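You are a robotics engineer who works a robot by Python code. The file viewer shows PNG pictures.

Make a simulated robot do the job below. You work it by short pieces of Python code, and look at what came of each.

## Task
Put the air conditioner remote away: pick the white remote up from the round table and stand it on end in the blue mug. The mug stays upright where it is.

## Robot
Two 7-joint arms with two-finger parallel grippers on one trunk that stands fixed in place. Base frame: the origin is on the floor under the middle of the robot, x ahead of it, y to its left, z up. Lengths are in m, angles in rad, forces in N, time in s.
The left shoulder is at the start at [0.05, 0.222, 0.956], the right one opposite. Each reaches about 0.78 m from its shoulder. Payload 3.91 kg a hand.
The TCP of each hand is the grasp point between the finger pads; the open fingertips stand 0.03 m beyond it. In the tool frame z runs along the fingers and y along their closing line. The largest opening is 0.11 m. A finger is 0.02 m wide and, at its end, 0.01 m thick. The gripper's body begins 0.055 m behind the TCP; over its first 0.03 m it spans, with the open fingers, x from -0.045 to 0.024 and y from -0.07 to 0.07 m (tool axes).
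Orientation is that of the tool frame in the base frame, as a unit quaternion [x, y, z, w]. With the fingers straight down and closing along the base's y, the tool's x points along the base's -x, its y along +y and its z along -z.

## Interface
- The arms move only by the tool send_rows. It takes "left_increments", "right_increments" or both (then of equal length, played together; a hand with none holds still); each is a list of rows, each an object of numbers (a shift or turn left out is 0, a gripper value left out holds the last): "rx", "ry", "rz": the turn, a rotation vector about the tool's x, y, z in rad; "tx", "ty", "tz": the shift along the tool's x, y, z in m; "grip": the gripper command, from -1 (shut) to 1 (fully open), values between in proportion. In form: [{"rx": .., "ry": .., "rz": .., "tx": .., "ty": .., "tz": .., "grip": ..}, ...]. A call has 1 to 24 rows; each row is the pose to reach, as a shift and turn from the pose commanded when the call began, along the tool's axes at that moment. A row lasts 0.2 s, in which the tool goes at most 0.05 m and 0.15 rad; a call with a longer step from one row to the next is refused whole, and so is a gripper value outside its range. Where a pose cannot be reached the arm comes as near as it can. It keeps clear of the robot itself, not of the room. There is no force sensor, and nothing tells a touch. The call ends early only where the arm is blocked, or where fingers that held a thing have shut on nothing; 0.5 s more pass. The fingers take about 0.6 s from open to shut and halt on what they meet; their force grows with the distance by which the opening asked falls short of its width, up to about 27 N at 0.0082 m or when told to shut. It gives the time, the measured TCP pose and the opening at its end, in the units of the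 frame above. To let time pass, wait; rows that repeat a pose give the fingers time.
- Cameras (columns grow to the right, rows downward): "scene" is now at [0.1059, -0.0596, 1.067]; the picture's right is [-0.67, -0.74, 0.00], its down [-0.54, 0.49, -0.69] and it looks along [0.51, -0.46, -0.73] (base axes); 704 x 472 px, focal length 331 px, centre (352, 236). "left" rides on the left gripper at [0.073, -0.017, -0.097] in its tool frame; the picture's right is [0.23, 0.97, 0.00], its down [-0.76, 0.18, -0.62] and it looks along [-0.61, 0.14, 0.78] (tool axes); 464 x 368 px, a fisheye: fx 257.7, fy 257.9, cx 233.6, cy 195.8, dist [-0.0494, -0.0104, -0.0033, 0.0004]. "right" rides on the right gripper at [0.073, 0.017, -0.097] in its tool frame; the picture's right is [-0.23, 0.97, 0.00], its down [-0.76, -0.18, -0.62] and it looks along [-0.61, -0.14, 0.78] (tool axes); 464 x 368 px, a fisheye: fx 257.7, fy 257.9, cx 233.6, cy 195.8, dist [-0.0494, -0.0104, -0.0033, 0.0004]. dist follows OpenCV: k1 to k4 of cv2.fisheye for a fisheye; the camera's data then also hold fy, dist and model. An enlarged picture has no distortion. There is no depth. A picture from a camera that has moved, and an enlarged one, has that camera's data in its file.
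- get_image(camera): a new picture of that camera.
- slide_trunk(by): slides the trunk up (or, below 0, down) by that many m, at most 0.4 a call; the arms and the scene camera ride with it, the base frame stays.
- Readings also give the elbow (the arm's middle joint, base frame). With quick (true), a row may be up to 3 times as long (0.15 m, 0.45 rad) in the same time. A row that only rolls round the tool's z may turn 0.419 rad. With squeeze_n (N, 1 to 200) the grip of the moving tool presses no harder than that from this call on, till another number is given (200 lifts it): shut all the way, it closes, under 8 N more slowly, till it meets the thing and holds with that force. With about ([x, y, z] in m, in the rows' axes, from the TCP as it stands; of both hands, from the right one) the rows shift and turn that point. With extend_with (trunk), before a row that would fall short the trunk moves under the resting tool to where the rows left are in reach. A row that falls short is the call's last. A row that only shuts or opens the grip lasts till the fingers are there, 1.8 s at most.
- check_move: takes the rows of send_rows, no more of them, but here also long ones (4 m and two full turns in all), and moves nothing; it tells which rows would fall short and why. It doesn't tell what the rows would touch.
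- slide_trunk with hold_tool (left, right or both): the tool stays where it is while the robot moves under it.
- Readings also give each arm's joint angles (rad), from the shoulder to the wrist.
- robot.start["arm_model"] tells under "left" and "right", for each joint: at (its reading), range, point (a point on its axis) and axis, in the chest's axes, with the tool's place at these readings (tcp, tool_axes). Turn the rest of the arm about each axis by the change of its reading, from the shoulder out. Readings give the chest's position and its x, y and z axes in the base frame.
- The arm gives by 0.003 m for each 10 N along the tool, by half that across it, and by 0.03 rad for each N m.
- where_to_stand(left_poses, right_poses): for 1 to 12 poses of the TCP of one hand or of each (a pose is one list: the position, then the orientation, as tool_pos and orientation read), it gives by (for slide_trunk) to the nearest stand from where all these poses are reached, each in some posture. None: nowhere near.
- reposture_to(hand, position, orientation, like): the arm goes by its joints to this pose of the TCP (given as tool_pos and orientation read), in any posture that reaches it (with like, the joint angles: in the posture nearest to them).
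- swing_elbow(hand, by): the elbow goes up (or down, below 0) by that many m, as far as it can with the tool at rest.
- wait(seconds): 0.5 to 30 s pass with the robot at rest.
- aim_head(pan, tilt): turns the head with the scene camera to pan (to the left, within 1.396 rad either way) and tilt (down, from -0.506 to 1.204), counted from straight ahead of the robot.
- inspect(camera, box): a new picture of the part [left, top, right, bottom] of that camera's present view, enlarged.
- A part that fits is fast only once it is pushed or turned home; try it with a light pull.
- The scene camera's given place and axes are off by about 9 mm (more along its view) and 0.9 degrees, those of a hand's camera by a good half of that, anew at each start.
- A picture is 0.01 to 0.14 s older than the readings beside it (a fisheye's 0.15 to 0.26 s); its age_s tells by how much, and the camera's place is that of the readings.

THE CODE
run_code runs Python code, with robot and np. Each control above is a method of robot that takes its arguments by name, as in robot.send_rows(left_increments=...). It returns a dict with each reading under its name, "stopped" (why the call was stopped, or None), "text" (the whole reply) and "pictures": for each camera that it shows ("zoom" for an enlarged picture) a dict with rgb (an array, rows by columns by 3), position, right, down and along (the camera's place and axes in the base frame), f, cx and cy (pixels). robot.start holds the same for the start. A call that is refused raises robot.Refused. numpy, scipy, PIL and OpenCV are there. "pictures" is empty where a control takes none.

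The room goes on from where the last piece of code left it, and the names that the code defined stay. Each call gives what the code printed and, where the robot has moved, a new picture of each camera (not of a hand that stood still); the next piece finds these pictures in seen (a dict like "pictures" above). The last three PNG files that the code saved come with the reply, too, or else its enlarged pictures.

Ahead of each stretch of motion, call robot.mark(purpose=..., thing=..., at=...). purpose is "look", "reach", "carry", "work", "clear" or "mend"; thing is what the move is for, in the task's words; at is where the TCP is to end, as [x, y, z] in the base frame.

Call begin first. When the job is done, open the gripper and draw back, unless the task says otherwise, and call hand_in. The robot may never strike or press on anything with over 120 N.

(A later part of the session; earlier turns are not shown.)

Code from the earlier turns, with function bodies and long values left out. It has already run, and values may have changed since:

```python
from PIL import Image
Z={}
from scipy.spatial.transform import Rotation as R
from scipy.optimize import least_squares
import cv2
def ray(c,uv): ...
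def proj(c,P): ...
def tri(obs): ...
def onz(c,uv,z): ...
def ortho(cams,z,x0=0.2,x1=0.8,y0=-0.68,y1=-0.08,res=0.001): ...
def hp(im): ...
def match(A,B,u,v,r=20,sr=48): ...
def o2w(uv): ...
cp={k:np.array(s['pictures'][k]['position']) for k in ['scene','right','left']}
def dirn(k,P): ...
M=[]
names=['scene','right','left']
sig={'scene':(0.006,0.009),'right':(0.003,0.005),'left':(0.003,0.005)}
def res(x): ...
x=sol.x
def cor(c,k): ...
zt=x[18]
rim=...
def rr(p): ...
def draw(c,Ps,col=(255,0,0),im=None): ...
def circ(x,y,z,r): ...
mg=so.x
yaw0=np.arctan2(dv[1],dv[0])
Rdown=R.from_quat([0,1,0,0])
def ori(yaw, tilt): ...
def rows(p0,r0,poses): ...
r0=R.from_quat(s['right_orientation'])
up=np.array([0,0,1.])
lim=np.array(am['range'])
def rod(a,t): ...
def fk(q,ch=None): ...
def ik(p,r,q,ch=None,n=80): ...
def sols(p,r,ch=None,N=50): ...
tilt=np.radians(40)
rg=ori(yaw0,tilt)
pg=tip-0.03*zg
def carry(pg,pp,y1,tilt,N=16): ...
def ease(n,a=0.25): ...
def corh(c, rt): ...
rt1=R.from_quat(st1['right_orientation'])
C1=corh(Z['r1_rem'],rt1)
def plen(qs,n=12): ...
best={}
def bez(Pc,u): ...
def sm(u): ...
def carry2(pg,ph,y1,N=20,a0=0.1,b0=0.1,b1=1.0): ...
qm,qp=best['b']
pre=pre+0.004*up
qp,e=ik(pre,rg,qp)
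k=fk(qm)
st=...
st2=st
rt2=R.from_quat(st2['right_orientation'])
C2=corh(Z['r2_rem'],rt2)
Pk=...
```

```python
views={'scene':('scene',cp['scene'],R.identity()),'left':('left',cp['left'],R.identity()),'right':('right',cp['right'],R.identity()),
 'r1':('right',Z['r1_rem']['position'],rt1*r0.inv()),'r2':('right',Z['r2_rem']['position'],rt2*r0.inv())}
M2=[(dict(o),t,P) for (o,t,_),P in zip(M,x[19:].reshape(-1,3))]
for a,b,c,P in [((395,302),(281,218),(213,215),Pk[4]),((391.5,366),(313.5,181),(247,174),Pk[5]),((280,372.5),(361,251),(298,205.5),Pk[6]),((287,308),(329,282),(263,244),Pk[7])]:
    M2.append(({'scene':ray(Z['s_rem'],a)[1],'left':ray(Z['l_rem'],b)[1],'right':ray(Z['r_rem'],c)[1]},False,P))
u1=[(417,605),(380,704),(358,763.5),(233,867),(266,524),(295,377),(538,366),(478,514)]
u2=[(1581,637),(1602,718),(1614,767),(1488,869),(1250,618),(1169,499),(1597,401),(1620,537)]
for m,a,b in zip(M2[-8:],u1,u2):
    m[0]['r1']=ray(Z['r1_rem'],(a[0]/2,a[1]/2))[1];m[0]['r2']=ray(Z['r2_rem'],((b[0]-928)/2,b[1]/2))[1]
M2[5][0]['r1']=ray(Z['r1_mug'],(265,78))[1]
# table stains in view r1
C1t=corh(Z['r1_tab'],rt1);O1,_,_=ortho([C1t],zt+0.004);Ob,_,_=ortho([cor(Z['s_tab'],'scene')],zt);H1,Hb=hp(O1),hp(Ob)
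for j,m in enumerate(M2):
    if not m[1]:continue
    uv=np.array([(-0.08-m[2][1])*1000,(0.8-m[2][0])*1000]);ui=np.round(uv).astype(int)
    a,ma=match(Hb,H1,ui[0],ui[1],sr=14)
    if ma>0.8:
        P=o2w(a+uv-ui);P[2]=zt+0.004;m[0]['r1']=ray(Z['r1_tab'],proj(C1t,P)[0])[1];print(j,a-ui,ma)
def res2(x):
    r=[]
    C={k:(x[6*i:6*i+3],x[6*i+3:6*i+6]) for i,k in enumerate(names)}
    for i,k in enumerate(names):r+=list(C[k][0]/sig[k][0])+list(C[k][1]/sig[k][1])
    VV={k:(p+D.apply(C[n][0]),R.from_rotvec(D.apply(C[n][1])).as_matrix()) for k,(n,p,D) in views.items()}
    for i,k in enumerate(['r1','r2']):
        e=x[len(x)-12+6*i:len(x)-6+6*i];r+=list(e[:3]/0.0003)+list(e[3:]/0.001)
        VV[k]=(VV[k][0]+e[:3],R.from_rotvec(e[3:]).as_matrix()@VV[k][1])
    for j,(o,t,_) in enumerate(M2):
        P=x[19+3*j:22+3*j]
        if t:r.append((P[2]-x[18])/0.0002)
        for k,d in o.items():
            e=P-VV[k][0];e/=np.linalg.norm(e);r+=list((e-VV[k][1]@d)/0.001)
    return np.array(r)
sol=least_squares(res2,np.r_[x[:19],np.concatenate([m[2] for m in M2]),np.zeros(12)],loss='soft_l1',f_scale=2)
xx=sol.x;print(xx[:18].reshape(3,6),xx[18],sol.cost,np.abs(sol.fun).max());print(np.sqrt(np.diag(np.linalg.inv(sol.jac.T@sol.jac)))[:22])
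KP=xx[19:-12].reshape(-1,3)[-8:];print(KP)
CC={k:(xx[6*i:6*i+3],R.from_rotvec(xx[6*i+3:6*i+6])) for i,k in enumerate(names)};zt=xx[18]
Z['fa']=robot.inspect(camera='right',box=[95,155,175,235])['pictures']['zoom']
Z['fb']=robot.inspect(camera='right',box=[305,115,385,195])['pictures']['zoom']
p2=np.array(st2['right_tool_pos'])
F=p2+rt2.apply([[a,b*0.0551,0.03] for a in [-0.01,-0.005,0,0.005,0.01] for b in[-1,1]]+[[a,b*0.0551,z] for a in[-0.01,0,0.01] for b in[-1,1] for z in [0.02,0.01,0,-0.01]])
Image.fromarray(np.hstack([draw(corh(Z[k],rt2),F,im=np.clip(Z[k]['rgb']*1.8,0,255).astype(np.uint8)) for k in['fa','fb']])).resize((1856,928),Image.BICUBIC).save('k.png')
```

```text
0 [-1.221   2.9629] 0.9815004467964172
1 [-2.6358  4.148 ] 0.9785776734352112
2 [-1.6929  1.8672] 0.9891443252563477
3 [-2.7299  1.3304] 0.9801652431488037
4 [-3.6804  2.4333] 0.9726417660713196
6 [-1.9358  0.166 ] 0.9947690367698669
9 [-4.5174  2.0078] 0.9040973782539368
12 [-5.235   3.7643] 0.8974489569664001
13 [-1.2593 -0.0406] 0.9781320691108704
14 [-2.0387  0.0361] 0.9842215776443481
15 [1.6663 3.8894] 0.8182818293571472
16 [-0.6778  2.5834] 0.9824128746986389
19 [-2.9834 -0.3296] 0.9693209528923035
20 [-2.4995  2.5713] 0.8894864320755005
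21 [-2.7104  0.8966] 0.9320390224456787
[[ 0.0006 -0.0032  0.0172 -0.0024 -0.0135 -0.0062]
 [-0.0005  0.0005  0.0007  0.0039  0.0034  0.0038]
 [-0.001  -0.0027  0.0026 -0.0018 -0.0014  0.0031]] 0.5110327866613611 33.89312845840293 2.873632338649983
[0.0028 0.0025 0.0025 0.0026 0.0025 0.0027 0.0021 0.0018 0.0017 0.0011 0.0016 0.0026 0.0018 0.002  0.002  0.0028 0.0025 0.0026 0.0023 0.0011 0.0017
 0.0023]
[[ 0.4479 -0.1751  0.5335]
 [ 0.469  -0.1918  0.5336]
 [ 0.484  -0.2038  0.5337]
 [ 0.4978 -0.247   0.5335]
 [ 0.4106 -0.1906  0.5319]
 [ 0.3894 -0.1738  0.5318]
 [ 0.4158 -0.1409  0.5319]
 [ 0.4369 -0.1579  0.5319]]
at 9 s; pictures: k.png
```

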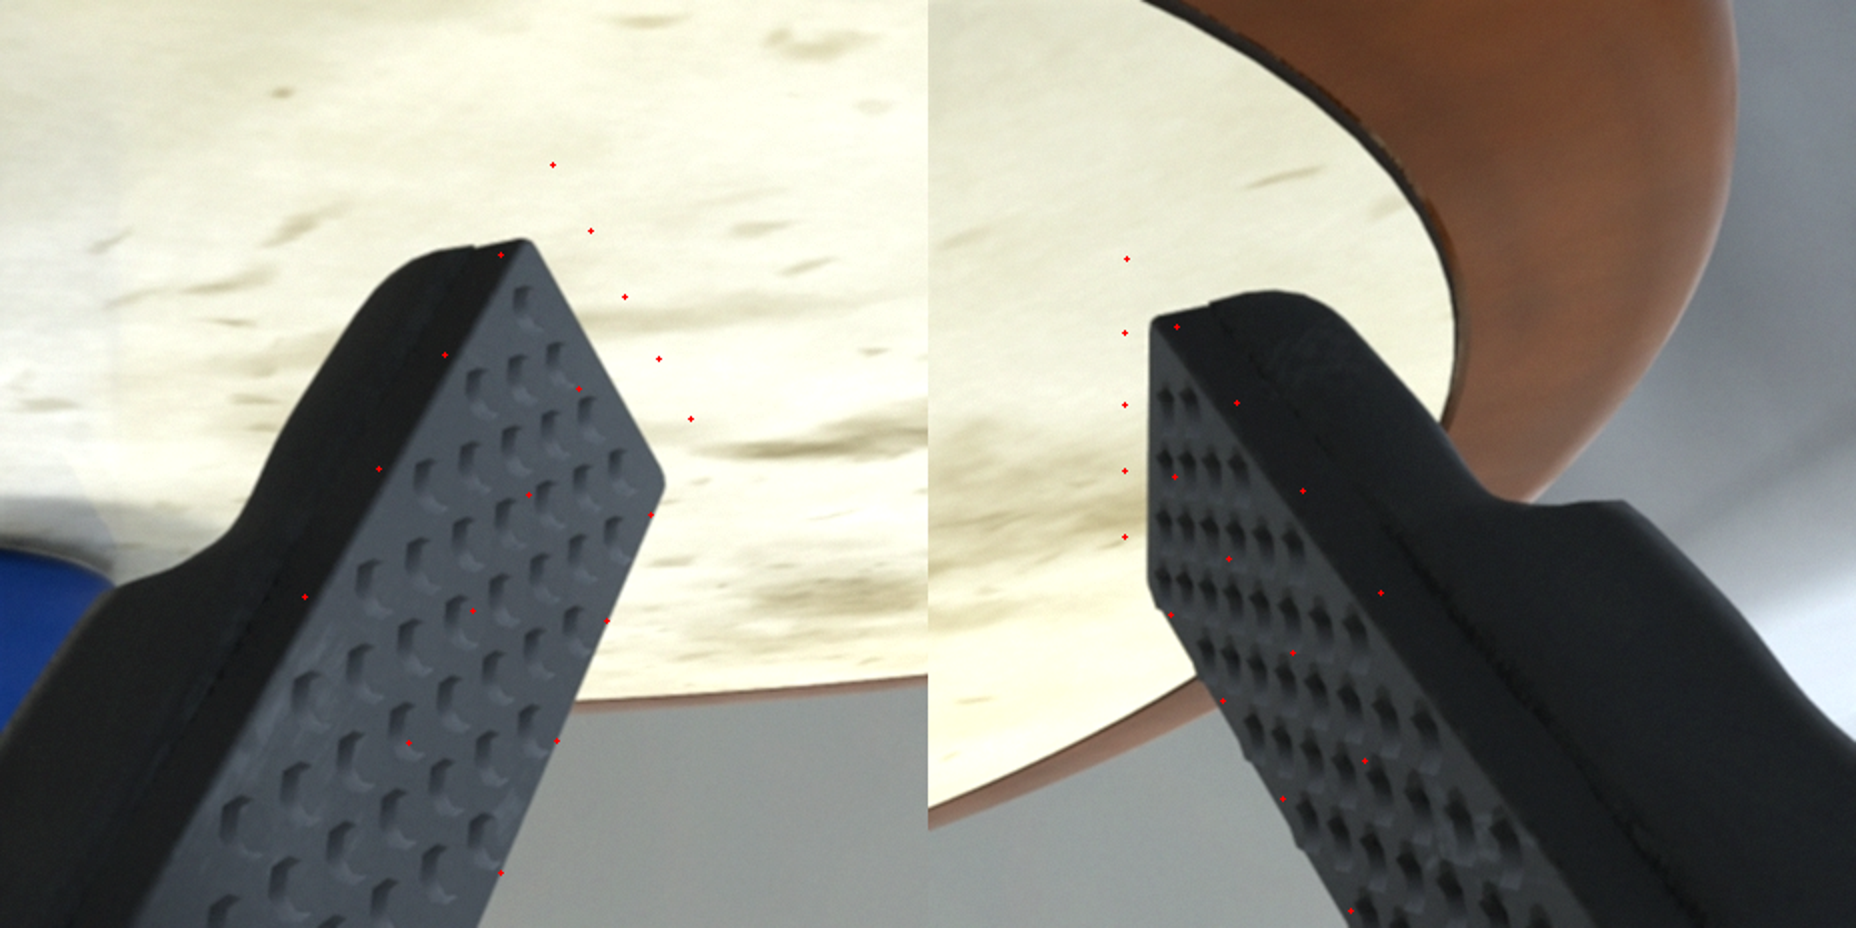

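```python
S=cor(Z['s_rem'],'scene');L=cor(Z['l_rem'],'left');ztop=0.5312
cs=np.array([onz(S,uv,ztop) for uv in [(301,62),(426,55),(408,403),(259,412)]])
cl=np.array([onz(L,uv,ztop) for uv in [(213,420),(150,350),(322,151),(385,244)]])
cen=(cs.mean(0)+cl.mean(0))/2
dv=(cs[0]+cs[1]-cs[2]-cs[3]+cl[0]+cl[1]-cl[2]-cl[3]);dv/=np.linalg.norm(dv);yaw0=np.arctan2(dv[1],dv[0])
print(cen,np.degrees(yaw0),np.linalg.norm(cs-np.roll(cs,1,0),axis=1),np.linalg.norm(cl-np.roll(cl,1,0),axis=1))
Sm=cor(Z['s_mug'],'scene');Rm=cor(Z['r_mug'],'right');rim=[(Sm,rim[0][1]),(Rm,rim[1][1])]
mg=least_squares(rr,mg).x;print(mg)
rg=ori(yaw0,tilt);zg=rg.apply([0,0,1])
pg=cen-dv*(0.082-0.035);pg[2]=0.5405
print(pg)
robot.mark(purpose='reach',thing='white remote',at=[float(v) for v in pg])
ps=[(p2+(pg-p2)*f,rg,1-0.55*f) for f in ease(5,0.3)]+[(pg,rg,-1)]
st=robot.send_rows(right_increments=rows(p2,rt2,ps));print(st['text'])
```

```text
[ 0.4554 -0.1996  0.5312] -38.588576242108275 [0.1645 0.0555 0.1648 0.0553] [0.164  0.0551 0.1624 0.0551]
[ 0.3721 -0.5259  0.6069  0.0394]
[ 0.4186 -0.1703  0.5405]
t: 11.3
left_tool_pos: [0.4646, -0.0787, 0.926]
left_orientation: [0.0, 1.0, 0.0, 0.001]
left_opening: 0.1101
left_joint angles: [1.871, -0.12, -1.445, 0.972, -1.37, 1.808, -2.005]
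left_elbow: [0.3266, 0.1645, 1.0423]
right_tool_pos: [0.4176, -0.1706, 0.5407]
right_orientation: [0.309, 0.887, -0.111, 0.325]
right_opening: 0.0541
right_joint angles: [0.522, 0.499, -1.234, 1.759, -0.028, -1.658, 1.806]
right_elbow: [0.1906, -0.3486, 0.7261]
right joints allow a turn about the tool's z of: [1.745, -5.76]
trunk travel left (down, up): [-0.198, 0.285]
chest position: [0.0003, -0.0008, 0.9553]
chest axes: [[1.0, 0.0, 0.0], [0.0, 1.0, 0.0], [0.0, 0.0, 1.0]]
head pan, tilt: [-0.737, 0.812]
at 11 s; pictures: scene, right
```

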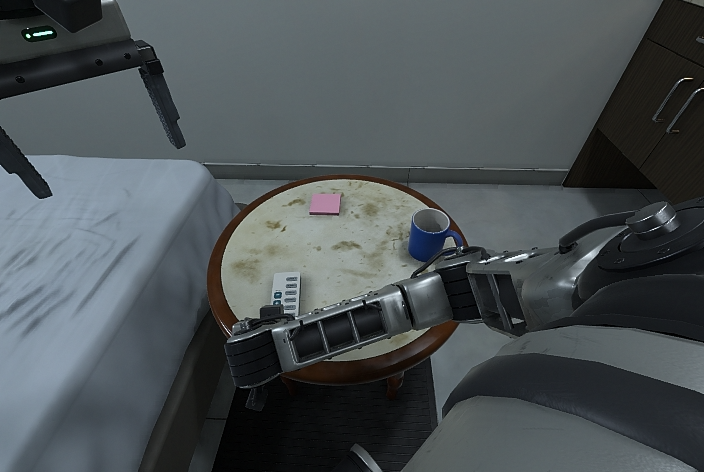

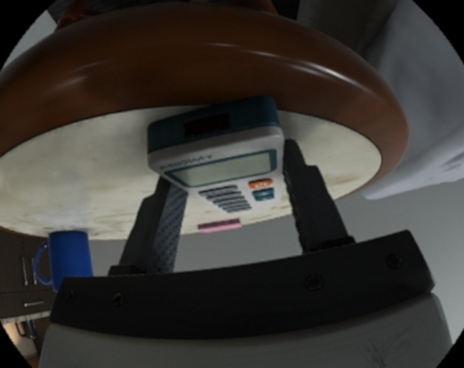

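```python
st3=st;V3=dict(seen);p3=np.array(st3['right_tool_pos']);rt3=R.from_quat(st3['right_orientation'])
Z['r3_rem']=robot.inspect(camera='right',box=[135,70,315,250])['pictures']['zoom']
Z['l3_rem']=robot.inspect(camera='left',box=[120,0,240,95])['pictures']['zoom']
side=np.cross(up,dv);c3=cen.copy();c3[2]=0.5213
ct=rg.inv().apply(c3-p3);ct[1]=0
box=ct+rg.inv().apply([a*0.082*dv+b*0.0277*side+c*0.0103*up for a in(-1,1) for b in(-1,1) for c in(-1,1)])
bot=box[4:].mean(0);print(ct,bot)
y1=np.radians(-128);rp=ori(y1,tilt-np.pi/2)
ph=np.array([mg[0],mg[1],mg[2]+0.02])-rp.apply(bot);print(ph)
for kw in [dict(a0=0.2,b0=0.08,b1=0.95),dict(a0=0.3,b0=0.06,b1=0.9),dict(a0=0.35,b0=0.05,b1=0.95)]:
    ps=carry2(pg,ph,y1,N=20,**kw);q=np.array(st3['right_joint angles']);print(kw)
    for p,r in ps:
        q,e=ik(p,r,q);B=p+r.apply(box)
        print(p.round(3),q.round(2),'low',B[:,2].min().round(3),'dmug',np.linalg.norm(B[4:].mean(0)[:2]-mg[:2]).round(3),fk(q)[2][3].round(2))
    print(robot.check_move(right_increments=rows(pg,rg,ps+[(ph-0.055*up,rp),(ph-0.11*up,rp)]))['text'])
```

```text
[-0.024   0.      0.0455] [-0.0868  0.      0.0982]
[ 0.3602 -0.5412  0.7565]
{'a0': 0.2, 'b0': 0.08, 'b1': 0.95}
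[ 0.419 -0.17   0.544] [ 0.52  0.5  -1.23  1.77 -0.02 -1.67  1.8 ] low 0.514 dmug 0.312 [ 0.19 -0.35  0.73]
[ 0.419 -0.171  0.553] [ 0.53  0.51 -1.22  1.8  -0.01 -1.69  1.79] low 0.523 dmug 0.311 [ 0.19 -0.35  0.73]
[ 0.419 -0.173  0.568] [ 0.55  0.53 -1.21  1.84  0.01 -1.73  1.77] low 0.538 dmug 0.309 [ 0.19 -0.35  0.73]
[ 0.418 -0.179  0.588] [ 0.56  0.56 -1.14  1.91  0.13 -1.76  1.72] low 0.548 dmug 0.304 [ 0.2  -0.37  0.74]
[ 0.418 -0.19   0.611] [ 0.58  0.61 -1.04  1.97  0.31 -1.78  1.66] low 0.557 dmug 0.295 [ 0.2  -0.38  0.75]
[ 0.417 -0.205  0.633] [ 0.6   0.64 -0.92  1.98  0.47 -1.86  1.67] low 0.566 dmug 0.272 [ 0.2  -0.39  0.76]
[ 0.416 -0.223  0.654] [ 0.61  0.66 -0.79  1.97  0.63 -1.92  1.71] low 0.574 dmug 0.245 [ 0.2  -0.39  0.76]
[ 0.415 -0.244  0.674] [ 0.6   0.69 -0.65  1.95  0.78 -1.97  1.75] low 0.582 dmug 0.218 [ 0.2  -0.4   0.77]
[ 0.413 -0.267  0.692] [ 0.58  0.73 -0.51  1.92  0.92 -2.    1.79] low 0.59 dmug 0.193 [ 0.19 -0.41  0.78]
[ 0.411 -0.293  0.709] [ 0.56  0.78 -0.38  1.88  1.06 -2.01  1.83] low 0.598 dmug 0.168 [ 0.18 -0.43  0.78]
[ 0.407 -0.321  0.723] [ 0.51  0.83 -0.24  1.83  1.18 -2.    1.86] low 0.605 dmug 0.146 [ 0.17 -0.44  0.79]
[ 0.403 -0.35   0.736] [ 0.45  0.88 -0.1   1.77  1.29 -1.99  1.88] low 0.611 dmug 0.125 [ 0.15 -0.45  0.79]
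[ 0.399 -0.381  0.746] [ 0.38  0.92  0.05  1.7   1.39 -1.96  1.89] low 0.617 dmug 0.106 [ 0.13 -0.46  0.8 ]
[ 0.393 -0.413  0.754] [ 0.29  0.95  0.2   1.62  1.47 -1.94  1.89] low 0.622 dmug 0.087 [ 0.12 -0.47  0.8 ]
[ 0.386 -0.445  0.759] [ 0.21  0.95  0.35  1.53  1.53 -1.92  1.88] low 0.626 dmug 0.069 [ 0.1  -0.47  0.8 ]
[ 0.379 -0.477  0.761] [ 0.14  0.94  0.5   1.44  1.57 -1.9   1.86] low 0.629 dmug 0.051 [ 0.09 -0.47  0.79]
[ 0.371 -0.506  0.761] [ 0.1   0.92  0.61  1.35  1.59 -1.88  1.84] low 0.63 dmug 0.034 [ 0.08 -0.47  0.79]
[ 0.365 -0.525  0.759] [ 0.07  0.92  0.68  1.31  1.59 -1.87  1.83] low 0.629 dmug 0.017 [ 0.08 -0.47  0.79]
[ 0.361 -0.537  0.757] [ 0.05  0.92  0.72  1.29  1.58 -1.85  1.83] low 0.628 dmug 0.004 [ 0.07 -0.47  0.79]
[ 0.36  -0.541  0.757] [ 0.04  0.92  0.73  1.28  1.57 -1.85  1.83] low 0.627 dmug 0.0 [ 0.07 -0.47  0.79]
every row is in reach
{'a0': 0.3, 'b0': 0.06, 'b1': 0.9}
[ 0.419 -0.17   0.544] [ 0.52  0.5  -1.23  1.77 -0.02 -1.67  1.8 ] low 0.514 dmug 0.312 [ 0.19 -0.35  0.73]
[ 0.419 -0.171  0.553] [ 0.53  0.51 -1.22  1.8  -0.01 -1.69  1.79] low 0.523 dmug 0.311 [ 0.19 -0.35  0.73]
[ 0.419 -0.173  0.568] [ 0.55  0.53 -1.2   1.85  0.03 -1.72  1.77] low 0.535 dmug 0.309 [ 0.19 -0.36  0.73]
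[ 0.418 -0.179  0.588] [ 0.57  0.57 -1.12  1.91  0.18 -1.75  1.71] low 0.543 dmug 0.305 [ 0.2  -0.37  0.74]
[ 0.418 -0.19   0.611] [ 0.59  0.62 -1.02  1.96  0.36 -1.78  1.65] low 0.552 dmug 0.296 [ 0.2  -0.38  0.75]
[ 0.417 -0.205  0.633] [ 0.61  0.67 -0.91  1.99  0.55 -1.8   1.59] low 0.56 dmug 0.284 [ 0.2  -0.39  0.76]
[ 0.416 -0.223  0.654] [ 0.62  0.72 -0.8   1.98  0.73 -1.84  1.55] low 0.569 dmug 0.266 [ 0.2  -0.41  0.77]
[ 0.415 -0.244  0.674] [ 0.63  0.74 -0.68  1.94  0.88 -1.9   1.6 ] low 0.577 dmug 0.236 [ 0.2  -0.41  0.78]
[ 0.413 -0.267  0.692] [ 0.62  0.78 -0.56  1.9   1.03 -1.94  1.66] low 0.585 dmug 0.207 [ 0.19 -0.42  0.79]
[ 0.411 -0.293  0.709] [ 0.59  0.83 -0.43  1.84  1.17 -1.96  1.7 ] low 0.593 dmug 0.181 [ 0.18 -0.44  0.79]
[ 0.407 -0.321  0.723] [ 0.55  0.89 -0.3   1.78  1.3  -1.95  1.74] low 0.601 dmug 0.157 [ 0.17 -0.45  0.8 ]
[ 0.403 -0.35   0.736] [ 0.48  0.94 -0.17  1.71  1.42 -1.94  1.78] low 0.608 dmug 0.135 [ 0.15 -0.46  0.81]
[ 0.399 -0.381  0.746] [ 0.4   0.99 -0.03  1.63  1.52 -1.9   1.79] low 0.615 dmug 0.116 [ 0.13 -0.47  0.81]
[ 0.393 -0.413  0.754] [ 0.29  1.03  0.12  1.55  1.62 -1.87  1.8 ] low 0.621 dmug 0.098 [ 0.11 -0.48  0.82]
[ 0.386 -0.445  0.759] [ 0.18  1.04  0.28  1.46  1.7  -1.84  1.8 ] low 0.626 dmug 0.08 [ 0.09 -0.48  0.81]
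[ 0.379 -0.477  0.761] [ 0.08  1.02  0.44  1.37  1.75 -1.81  1.79] low 0.63 dmug 0.062 [ 0.08 -0.48  0.81]
[ 0.371 -0.506  0.761] [ 0.01  1.01  0.56  1.32  1.75 -1.79  1.8 ] low 0.631 dmug 0.038 [ 0.07 -0.48  0.81]
[ 0.365 -0.525  0.759] [-0.04  1.    0.63  1.3   1.73 -1.77  1.82] low 0.629 dmug 0.017 [ 0.06 -0.48  0.81]
[ 0.361 -0.537  0.757] [-0.06  1.    0.67  1.29  1.71 -1.75  1.82] low 0.628 dmug 0.004 [ 0.06 -0.48  0.8 ]
[ 0.36  -0.541  0.757] [-0.07  1.    0.68  1.28  1.71 -1.75  1.83] low 0.627 dmug 0.0 [ 0.06 -0.48  0.8 ]
every row is in reach
{'a0': 0.35, 'b0': 0.05, 'b1': 0.95}
[ 0.419 -0.17   0.544] [ 0.52  0.5  -1.23  1.77 -0.02 -1.67  1.8 ] low 0.514 dmug 0.312 [ 0.19 -0.35  0.73]
[ 0.419 -0.171  0.553] [ 0.53  0.51 -1.22  1.8  -0.01 -1.69  1.79] low 0.523 dmug 0.311 [ 0.19 -0.35  0.73]
[ 0.419 -0.173  0.568] [ 0.55  0.53 -1.19  1.85  0.05 -1.72  1.76] low 0.533 dmug 0.31 [ 0.19 -0.36  0.73]
[ 0.418 -0.179  0.588] [ 0.57  0.57 -1.11  1.91  0.19 -1.75  1.71] low 0.542 dmug 0.305 [ 0.2  -0.37  0.74]
[ 0.418 -0.19   0.611] [ 0.59  0.62 -1.01  1.96  0.36 -1.78  1.65] low 0.552 dmug 0.296 [ 0.2  -0.38  0.75]
[ 0.417 -0.205  0.633] [ 0.61  0.67 -0.91  1.99  0.54 -1.8   1.59] low 0.561 dmug 0.284 [ 0.2  -0.39  0.76]
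[ 0.416 -0.223  0.654] [ 0.62  0.72 -0.81  1.99  0.72 -1.83  1.53] low 0.57 dmug 0.269 [ 0.2  -0.41  0.78]
[ 0.415 -0.244  0.674] [ 0.64  0.77 -0.71  1.96  0.88 -1.87  1.51] low 0.579 dmug 0.245 [ 0.2  -0.42  0.79]
[ 0.413 -0.267  0.692] [ 0.63  0.8  -0.59  1.91  1.02 -1.92  1.58] low 0.588 dmug 0.213 [ 0.19 -0.43  0.79]
[ 0.411 -0.293  0.709] [ 0.61  0.85 -0.48  1.86  1.15 -1.95  1.64] low 0.596 dmug 0.183 [ 0.18 -0.44  0.8 ]
[ 0.407 -0.321  0.723] [ 0.58  0.9  -0.36  1.79  1.28 -1.95  1.69] low 0.603 dmug 0.156 [ 0.17 -0.45  0.81]
[ 0.403 -0.35   0.736] [ 0.52  0.96 -0.24  1.72  1.4  -1.94  1.74] low 0.61 dmug 0.131 [ 0.15 -0.46  0.81]
[ 0.399 -0.381  0.746] [ 0.43  1.02 -0.1   1.65  1.51 -1.9   1.77] low 0.616 dmug 0.109 [ 0.13 -0.47  0.82]
[ 0.393 -0.413  0.754] [ 0.32  1.07  0.04  1.57  1.61 -1.86  1.79] low 0.622 dmug 0.089 [ 0.11 -0.48  0.83]
[ 0.386 -0.445  0.759] [ 0.19  1.09  0.21  1.48  1.69 -1.82  1.79] low 0.626 dmug 0.07 [ 0.09 -0.49  0.83]
[ 0.379 -0.477  0.761] [ 0.07  1.08  0.38  1.4   1.75 -1.79  1.8 ] low 0.629 dmug 0.051 [ 0.08 -0.49  0.82]
[ 0.371 -0.506  0.761] [-0.01  1.05  0.53  1.33  1.77 -1.76  1.8 ] low 0.63 dmug 0.034 [ 0.07 -0.48  0.82]
[ 0.365 -0.525  0.759] [-0.06  1.03  0.61  1.3   1.76 -1.74  1.81] low 0.629 dmug 0.017 [ 0.06 -0.48  0.81]
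[ 0.361 -0.537  0.757] [-0.09  1.02  0.66  1.29  1.74 -1.73  1.82] low 0.628 dmug 0.004 [ 0.05 -0.48  0.81]
[ 0.36  -0.541  0.757] [-0.1   1.02  0.67  1.28  1.74 -1.72  1.82] low 0.627 dmug 0.0 [ 0.05 -0.48  0.81]
every row is in reach
at 11 s; pictures: scene, 055_zoom.png, 056_zoom.png
```

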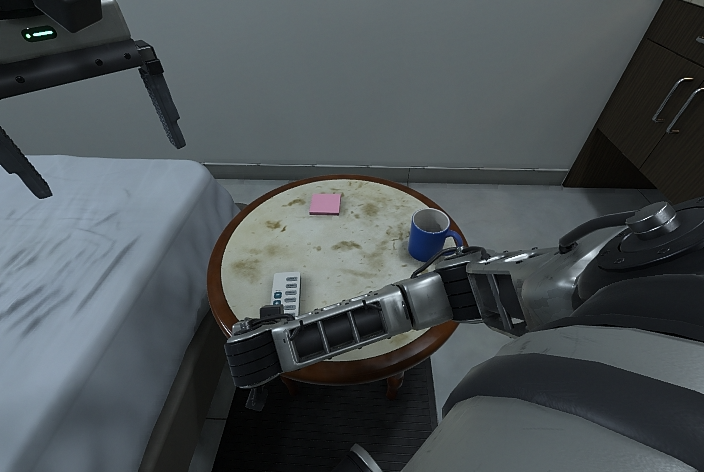

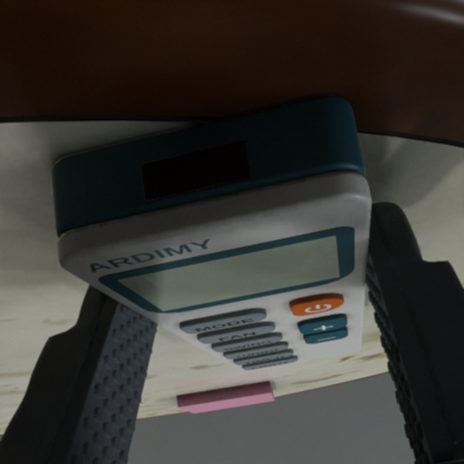

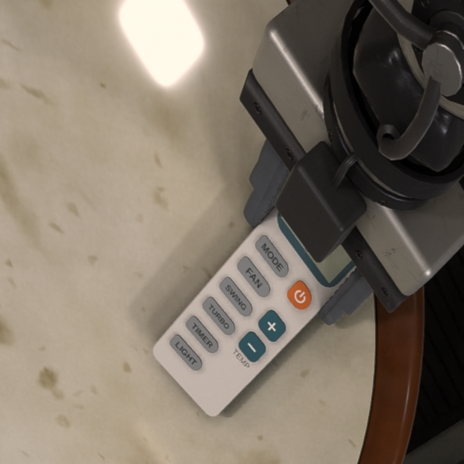

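```python
ph=np.array([mg[0],mg[1],mg[2]+0.022])-rp.apply(bot)
ps=carry2(pg,ph,y1,N=23,a0=0.33,b0=0.06,b1=0.95)
rs=[rg]+[r for _,r in ps];print(max((a.inv()*b).magnitude() for a,b in zip(rs[:-1],rs[1:])))
robot.mark(purpose='carry',thing='white remote',at=[float(v) for v in ph-0.11*up])
st=robot.send_rows(right_increments=rows(pg,rg,ps));print(st['text'],ph,rp.as_quat())
Z['r4_rem']=robot.inspect(camera='right',box=[135,70,315,250])['pictures']['zoom']
Z['s4']=robot.inspect(camera='scene',box=[350,100,550,275])['pictures']['zoom']
Z['l4']=robot.inspect(camera='left',box=[0,0,90,70])['pictures']['zoom']
```

```text
0.15878258131932405
Traceback (most recent call last):
  File "code20", line 5, in <module>
    st=robot.send_rows(right_increments=rows(pg,rg,ps));print(st['text'],ph,rp.as_quat())
Refused: row 10 steps farther than a row can; nothing moved
at 11 s; pictures: scene
```

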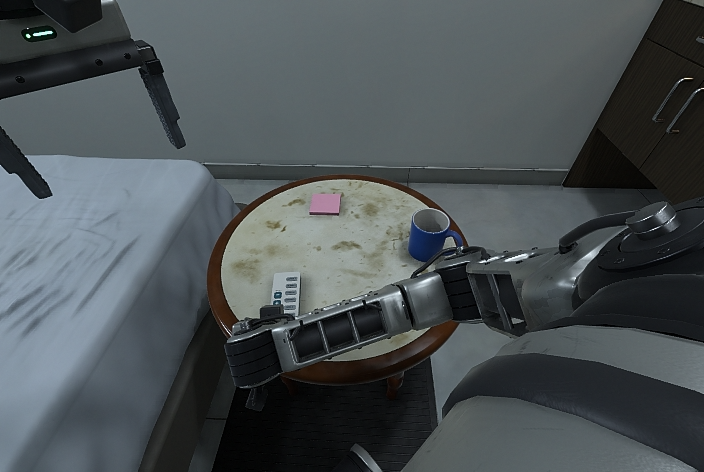

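```python
ps=carry2(pg,ph,y1,N=24,a0=0.29,b0=0.06,b1=0.95)
rs=[rg]+[r for _,r in ps];print(max((a.inv()*b).magnitude() for a,b in zip(rs[:-1],rs[1:])))
robot.mark(purpose='carry',thing='white remote',at=[float(v) for v in ph-0.11*up])
st=robot.send_rows(right_increments=rows(pg,rg,ps));print(st['text'],ph,rp.as_quat())
Z['r4_rem']=robot.inspect(camera='right',box=[135,70,315,250])['pictures']['zoom']
Z['s4']=robot.inspect(camera='scene',box=[350,100,550,275])['pictures']['zoom']
Z['l4']=robot.inspect(camera='left',box=[0,0,90,70])['pictures']['zoom']
```

```text
0.1467832233507022
t: 14.1
left_tool_pos: [0.4646, -0.0787, 0.926]
left_orientation: [0.0, 1.0, 0.0, 0.001]
left_opening: 0.1101
left_joint angles: [1.871, -0.12, -1.445, 0.972, -1.37, 1.808, -2.005]
left_elbow: [0.3266, 0.1645, 1.0423]
right_tool_pos: [0.412, -0.2763, 0.7003]
right_orientation: [0.498, 0.867, 0.004, -0.003]
right_opening: 0.0
right_joint angles: [0.684, 0.871, -0.641, 1.901, 1.119, -1.876, 1.742]
right_elbow: [0.1873, -0.4396, 0.8076]
right joints allow a turn about the tool's z of: [1.222, -4.712]
trunk travel left (down, up): [-0.197, 0.285]
chest position: [0.0003, -0.0008, 0.9552]
chest axes: [[1.0, -0.0001, 0.0], [0.0001, 1.0, 0.0], [0.0, 0.0, 1.0]]
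head pan, tilt: [-0.737, 0.812]
stopped in row 12 (right hand): the held thing left the tool; the commanded pose is now the measured one [ 0.3602 -0.5412  0.7585] [ 0.8146  0.3973  0.3798 -0.1853]
at 14 s; pictures: scene, right, 064_zoom.png, 065_zoom.png, 066_zoom.png
```

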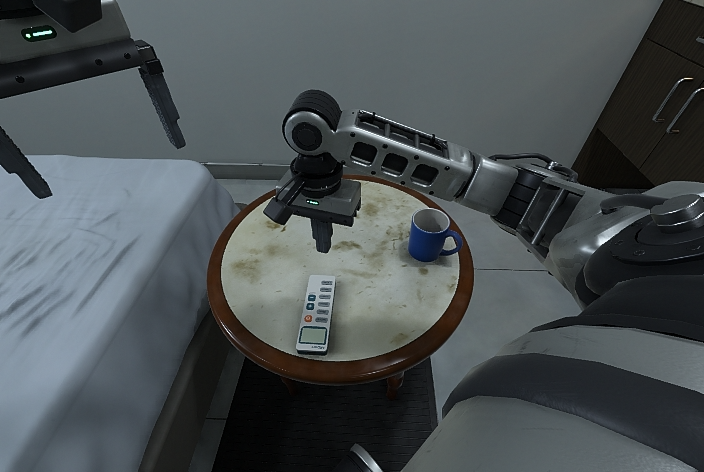

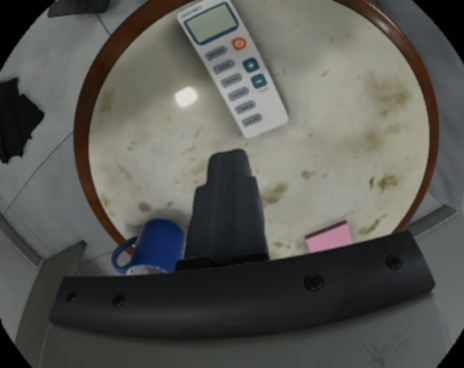

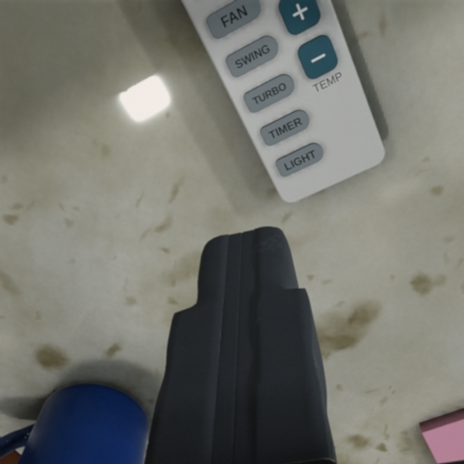

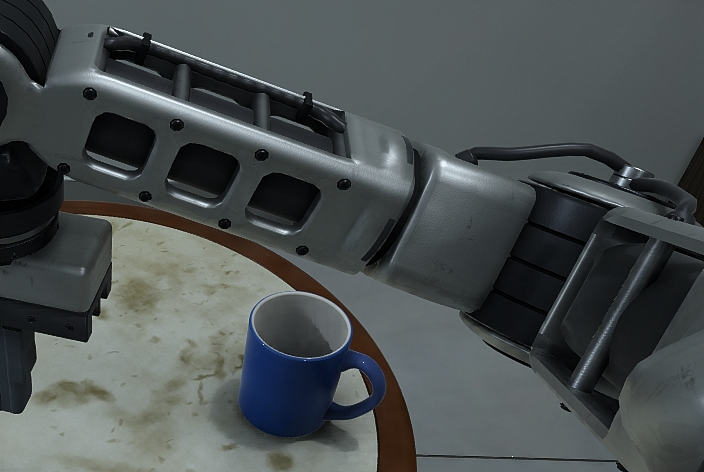

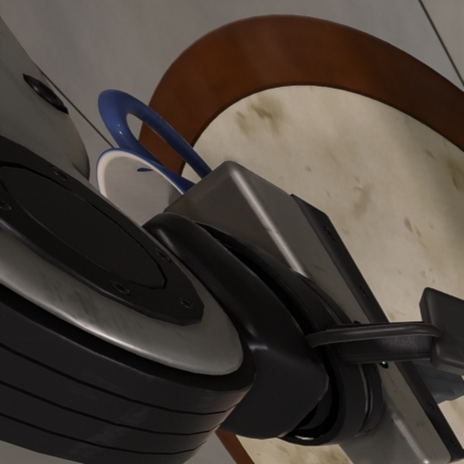

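```python
st4=st;V4=dict(seen);p4=np.array(st4['right_tool_pos']);rt4=R.from_quat(st4['right_orientation'])
Z['s5']=robot.inspect(camera='scene',box=[256,265,376,365])['pictures']['zoom']
Z['r5']=robot.inspect(camera='right',box=[160,0,310,150])['pictures']['zoom']
Z['l5']=robot.inspect(camera='left',box=[105,0,225,95])['pictures']['zoom']
def lines(c,segs,col,im):
    for a,b in segs:
        uv=proj(c,np.array([a,b]))*4
        cv2.line(im,tuple(np.round(uv[0]).astype(int)),tuple(np.round(uv[1]).astype(int)),col,1,cv2.LINE_AA,2)
    return im
def boxsegs(B):return [(B[i],B[j]) for i in range(8) for j in range(i) if bin(i^j).count('1')==1]
def br(c,g=0.7):return np.ascontiguousarray((255*(c['rgb']/255.)**g).astype(np.uint8))
B3=p3+rg.apply(box)
fs=[]
for b in(-1,1):
    f=p3+rt3.apply([[0.009,b*0.027,-0.02],[0.009,b*0.027,0.025],[-0.009,b*0.027,0.025],[-0.009,b*0.027,-0.02]]);fs+=list(zip(f[:-1],f[1:]))
ims=[]
for c in [corh(Z['r3_rem'],rt3),cor(Z['l3_rem'],'left'),corh(Z['r2_rem'],rt2)]:
    ims.append(lines(c,fs,(255,255,0),lines(c,boxsegs(B3),(255,0,0),br(c))))
Image.fromarray(np.hstack(ims)).resize((2088,696),Image.BICUBIC).save('k.png')
Image.fromarray(np.hstack([br(Z['s5'])[:464],br(Z['r5']),br(Z['l5'])])).save('m.png')
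```

```text
at 14 s; pictures: m.png
```

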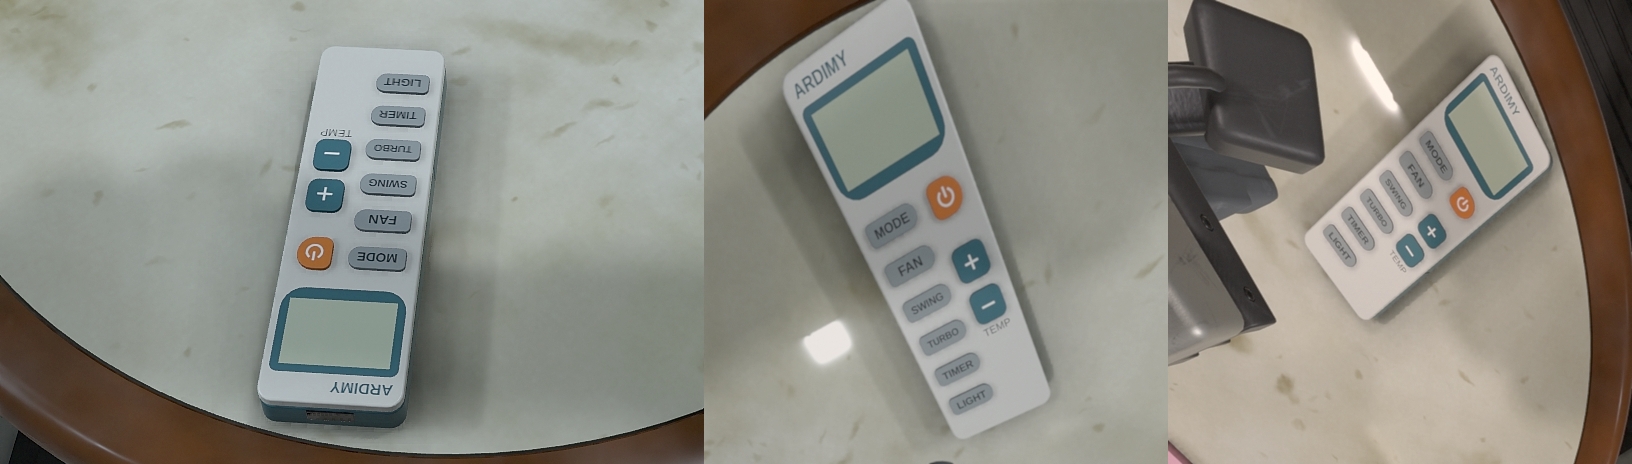

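View /workdir/runs/start0/k.png

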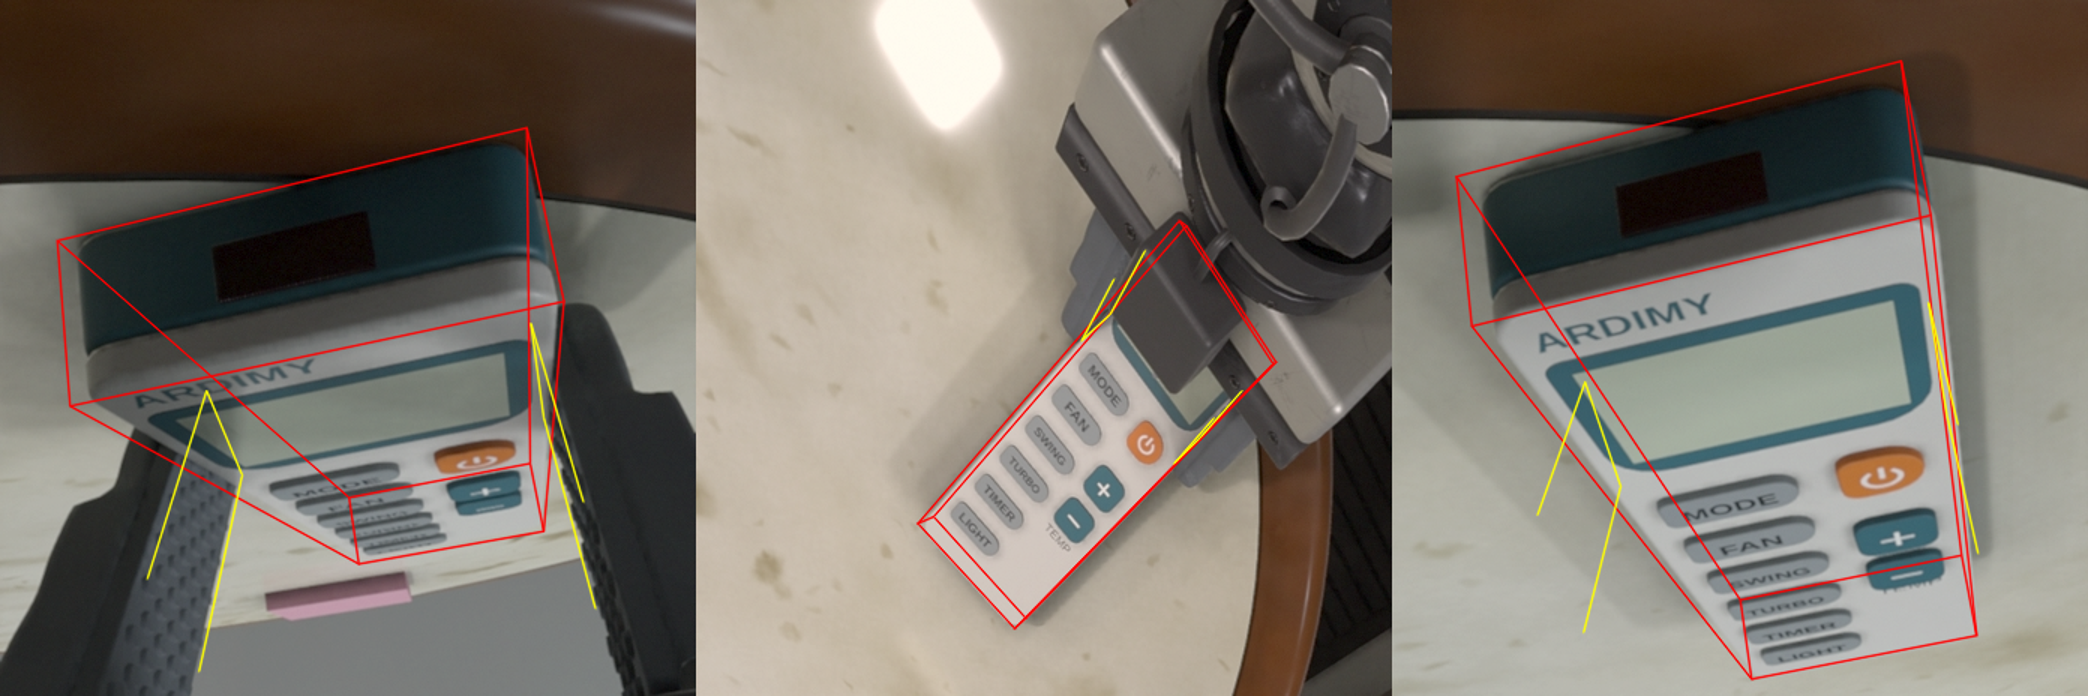

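```python
S5=cor(Z['s5'],'scene');R5=corh(Z['r5'],rt4);L5=cor(Z['l5'],'left')
obs=[((314.5,252),(946,197),(1462.5,203.5)),((324.5,194),(971.5,261.5),(1432,231.5)),((332,154),(988.5,305),(1410,250.5)),((403,83),(971.5,400),(1339,246))]
K5=[]
for a,b,c in obs:
    t=tri([(S5,a),(R5,(b[0]-704,b[1])),(L5,(c[0]-1168,c[1]))]);K5.append(t[0]);print(t,onz(R5,(b[0]-704,b[1]),0.5336))
K5=np.array(K5)
Z['sf']=robot.inspect(camera='scene',box=[280,195,370,260])['pictures']['zoom']
Z['lf']=robot.inspect(camera='scene',box=[110,50,230,160])['pictures']['zoom']
Z['rf']=robot.inspect(camera='right',box=[185,135,275,225])['pictures']['zoom']
F=p4+rt4.apply([[a,0,z] for a in[-0.01,0.01] for z in [0.03,0.02,0.01,0,-0.01]])
pl=np.array(st4['left_tool_pos']);rl=R.from_quat(st4['left_orientation'])
FL=pl+rl.apply([[a,-0.055,z] for a in[-0.01,0.01] for z in [0.03,0.02,0.01,0,-0.01]])
c=cor(Z['sf'],'scene');c2=corh(Z['rf'],rt4);c3_=cor(Z['lf'],'scene')
Image.fromarray(np.hstack([draw(c,F,im=br(c,0.55))[:464],draw(c2,F,im=br(c2,0.55)),draw(c3_,FL,im=br(c3_,0.55))[:464]])).save('f.png')
```

```text
(array([ 0.4017, -0.2169,  0.5319]), array([0.0003, 0.0003, 0.0004])) [ 0.4019 -0.217   0.5336]
(array([ 0.4203, -0.2359,  0.5318]), array([0.0002, 0.0003, 0.0003])) [ 0.4202 -0.236   0.5336]
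(array([ 0.4339, -0.2503,  0.5312]), array([0.0002, 0.0006, 0.0005])) [ 0.4339 -0.2504  0.5336]
(array([ 0.4422, -0.2957,  0.5309]), array([0.0005, 0.0005, 0.0002])) [ 0.4419 -0.2953  0.5336]
at 14 s; pictures: f.png
```

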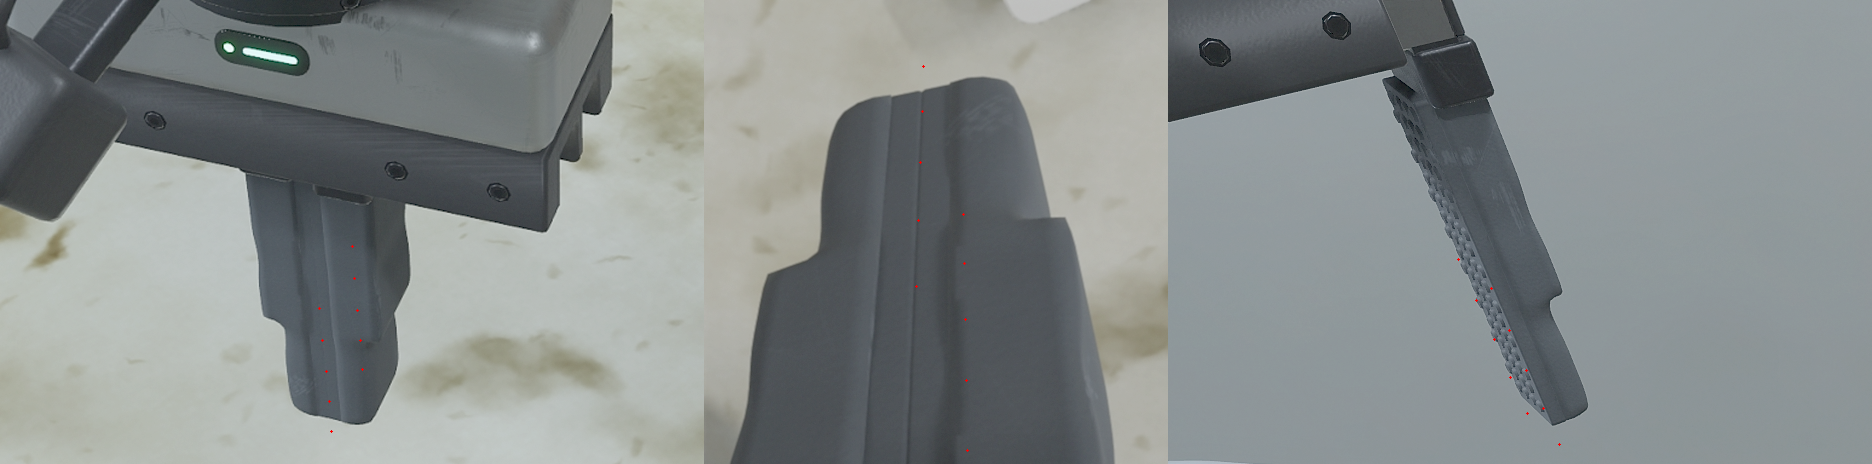

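```python
A=KP[:4,:2];Bq=K5[:,:2];a_=A-A.mean(0);b_=Bq-Bq.mean(0)
dth=np.arctan2((a_[:,0]*b_[:,1]-a_[:,1]*b_[:,0]).sum(),(a_*b_).sum())
Rz=R.from_euler('z',dth);cen5=Rz.apply(cen-KP[:4].mean(0))+K5.mean(0);print(np.degrees(yaw0+dth),cen5)
c5=np.array([onz(S5,uv,0.5295) for uv in [(322,46),(444,51),(404,403),(257,395)]]);d5=c5[0]+c5[1]-c5[2]-c5[3];print(c5.mean(0),np.degrees(np.arctan2(d5[1],d5[0])))
yaw5=(yaw0+dth+np.arctan2(d5[1],d5[0]))/2;d5=np.array([np.cos(yaw5),np.sin(yaw5),0]);s5=np.cross(up,d5)
def setup(tl,along=0.046,clr=0.001):
    t=np.radians(tl);rg=ori(yaw5,t)
    pg=cen5-d5*(0.082-along);pg[2]=0.5105+clr+0.025*np.cos(t)+0.01*np.sin(t)
    c=cen5.copy();c[2]=0.5208
    box=rg.inv().apply([c-pg+a*0.082*d5+b*0.0277*s5+k*0.0103*up for a in(-1,1) for b in(-1,1) for k in(-1,1)])
    return t,rg,pg,box
yaw4=(rt4*Rdown.inv()).as_euler('ZYX')[0]
def approach(t,rg,pg,N=12):
    zg=rg.apply([0,0,1]);o=[]
    for u in ease(N,0.3):
        f=min(1,u/0.85);f=0.5*f+0.5*sm(f)
        o.append((bez([p4,p4+(pg-p4)*0.3,pg-0.06*zg-0.0*up,pg],u),ori(yaw4+(yaw5-yaw4)*f,t*f),0.55))
    return o
def raise_path(t,rg,pg,box,y1,Em,yawa=0.3):
    bot=box[4:].mean(0);E0=pg+rg.apply(bot);E1=np.array([mg[0],mg[1],0])
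    def pose(u):
        pit=np.pi/2*min(1,u/0.62);fy=np.clip((u-yawa*0.6)/(0.95-yawa*0.6),0,1)
        r=ori(yaw5+(y1-yaw5)*fy,t-pit)
        E=E0+(Em-E0)*min(1,u/0.66)+(E1-Em)*sm((u-0.66)/0.34)
        zl=0.5105+0.005*min(1,u/0.1)+(mg[2]+0.02-0.5155)*sm((u-0.48)/0.38)
        p=E-r.apply(bot);p[2]=zl-r.apply(box)[:,2].min()
        return p,r
    return pose
for tl in [30,35]:
  t,rg5,pg5,box5=setup(tl);q=np.array(st4['right_joint angles'])
  for p,r,_ in approach(t,rg5,pg5):q,e=ik(p,r,q)
  print(tl,pg5,q.round(2));qg=q
  for yw in [-110,-125,-140]:
    for Em in [(0.42,-0.33),(0.40,-0.39)]:
      ps_=raise_path(t,rg5,pg5,box5,np.radians(yw),np.r_[Em,0]);q=qg;Q=[];E=[]
      for u in np.linspace(0,1,31)[1:]:
        p,r=ps_(u);q,e=ik(p,r,q);Q.append(q);E.append(e)
      for p_ in [p-0.055*up,p-0.11*up,p-0.08*up-0.06*r.apply([0,0,1])]:
        q,e=ik(p_,r,q);Q.append(q);E.append(e)
      Q=np.array(Q);print(' ',yw,Em,np.minimum(Q-lim[:,0],lim[:,1]-Q).min(0).round(2),round(max(E),4),Q[-2].round(2),'maxq2',Q[:,1].max().round(2))
```

```text
-46.08227121698831 [ 0.406  -0.2424  0.5291]
[ 0.4068 -0.2427  0.5295] -45.847207771545406
30 [ 0.381  -0.2165  0.5382] [ 0.5   0.68 -1.19  1.9   0.22 -1.64  1.9 ]
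  -110 (0.42, -0.33) [1.38 1.12 1.43 0.18 0.62 0.   1.14] 0.0156 [ 0.69  0.99 -0.35  0.21  1.9  -1.88  0.93] maxq2 1.25
  -110 (0.4, -0.39) [1.43 1.13 1.43 0.18 0.55 0.   1.14] 0.0159 [ 0.69  0.99 -0.43  0.21  1.97 -1.87  0.93] maxq2 1.28
  -125 (0.42, -0.33) [0.78 1.12 1.43 0.55 0.52 0.37 1.14] 0.0 [-0.01  1.1   0.04  0.84  2.24 -1.49  1.28] maxq2 1.24
  -125 (0.4, -0.39) [0.63 1.13 1.43 0.53 0.3  0.31 1.14] 0.0001 [-0.    1.18 -0.16  0.84  2.43 -1.43  1.22] maxq2 1.37
  -140 (0.42, -0.33) [0.51 1.12 1.43 0.55 0.62 0.37 1.14] 0.0001 [-0.37  0.99  0.42  1.16  2.17 -1.21  1.52] maxq2 1.16
  -140 (0.4, -0.39) [0.37 1.13 1.43 0.53 0.43 0.38 1.14] 0.0001 [-0.45  1.09  0.32  1.16  2.36 -1.13  1.44] maxq2 1.31
35 [ 0.381  -0.2165  0.5377] [ 0.51  0.67 -1.25  1.89  0.12 -1.68  1.95]
  -110 (0.42, -0.33) [1.33 1.11 1.37 0.1  0.63 0.03 1.09] 0.0003 [ 0.46  1.06 -0.27  0.53  1.99 -1.76  1.08] maxq2 1.29
  -110 (0.4, -0.39) [1.39 1.12 1.37 0.1  0.54 0.03 1.09] 0.0003 [ 0.47  1.08 -0.38  0.53  2.08 -1.73  1.07] maxq2 1.34
  -125 (0.42, -0.33) [0.73 1.11 1.37 0.53 0.51 0.34 1.09] 0.0 [-0.08  1.14  0.04  0.93  2.22 -1.41  1.33] maxq2 1.29
  -125 (0.4, -0.39) [0.58 1.1  1.37 0.51 0.23 0.35 1.09] 0.0001 [-0.06  1.24 -0.17  0.93  2.43 -1.34  1.26] maxq2 1.46
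  -140 (0.42, -0.33) [0.47 1.11 1.37 0.53 0.7  0.34 1.09] 0.0001 [-0.41  1.02  0.42  1.22  2.1  -1.17  1.59] maxq2 1.22
  -140 (0.4, -0.39) [0.31 1.12 1.37 0.51 0.45 0.35 1.09] 0.0001 [-0.5   1.13  0.33  1.22  2.3  -1.08  1.51] maxq2 1.38
at 14 s; pictures: none, as the robot has not moved
```

```python
t5,rg5,pg5,box5=setup(30,along=0.047,clr=0.001)
ps=approach(t5,rg5,pg5,N=11)
robot.mark(purpose='mend',thing='white remote',at=[float(v) for v in pg5])
st=robot.send_rows(right_increments=rows(p4,rt4,ps));print(st['text'],pg5,rg5.as_quat())
st5=st;p5=np.array(st['right_tool_pos']);rt5=R.from_quat(st['right_orientation'])
Z['r6']=robot.inspect(camera='right',box=[115,50,355,250])['pictures']['zoom']
Z['r6b']=robot.inspect(camera='right',box=[270,105,350,185])['pictures']['zoom']
Z['l6']=robot.inspect(camera='left',box=[105,0,225,95])['pictures']['zoom']
B5=pg5+rg5.apply(box5);c=corh(Z['r6'],rt5)
Image.fromarray(np.hstack([lines(c,boxsegs(B5),(255,0,0),br(c)),br(Z['r6b']),br(Z['l6'])])).resize((2088,696),Image.BICUBIC).save('g.png')
```

```text
t: 16.6
left_tool_pos: [0.4644, -0.0784, 0.9262]
left_orientation: [0.0, 1.0, 0.0, 0.001]
left_opening: 0.1101
left_joint angles: [1.869, -0.12, -1.445, 0.974, -1.37, 1.806, -2.005]
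left_elbow: [0.3266, 0.1645, 1.0423]
right_tool_pos: [0.3808, -0.2168, 0.5404]
right_orientation: [0.377, 0.889, -0.102, 0.24]
right_opening: 0.0851
right_joint angles: [0.536, 0.693, -1.234, 1.901, 0.239, -1.642, 1.932]
right_elbow: [0.1763, -0.3985, 0.7531]
right joints allow a turn about the tool's z of: [1.92, -5.76]
trunk travel left (down, up): [-0.197, 0.285]
chest position: [0.0001, -0.0006, 0.9557]
chest axes: [[1.0, 0.0, 0.0003], [0.0, 1.0, -0.0003], [-0.0003, 0.0003, 1.0]]
head pan, tilt: [-0.737, 0.812] [ 0.3817 -0.2172  0.5382] [ 0.3771  0.8893 -0.1011  0.2383]
at 17 s; pictures: scene, right
```

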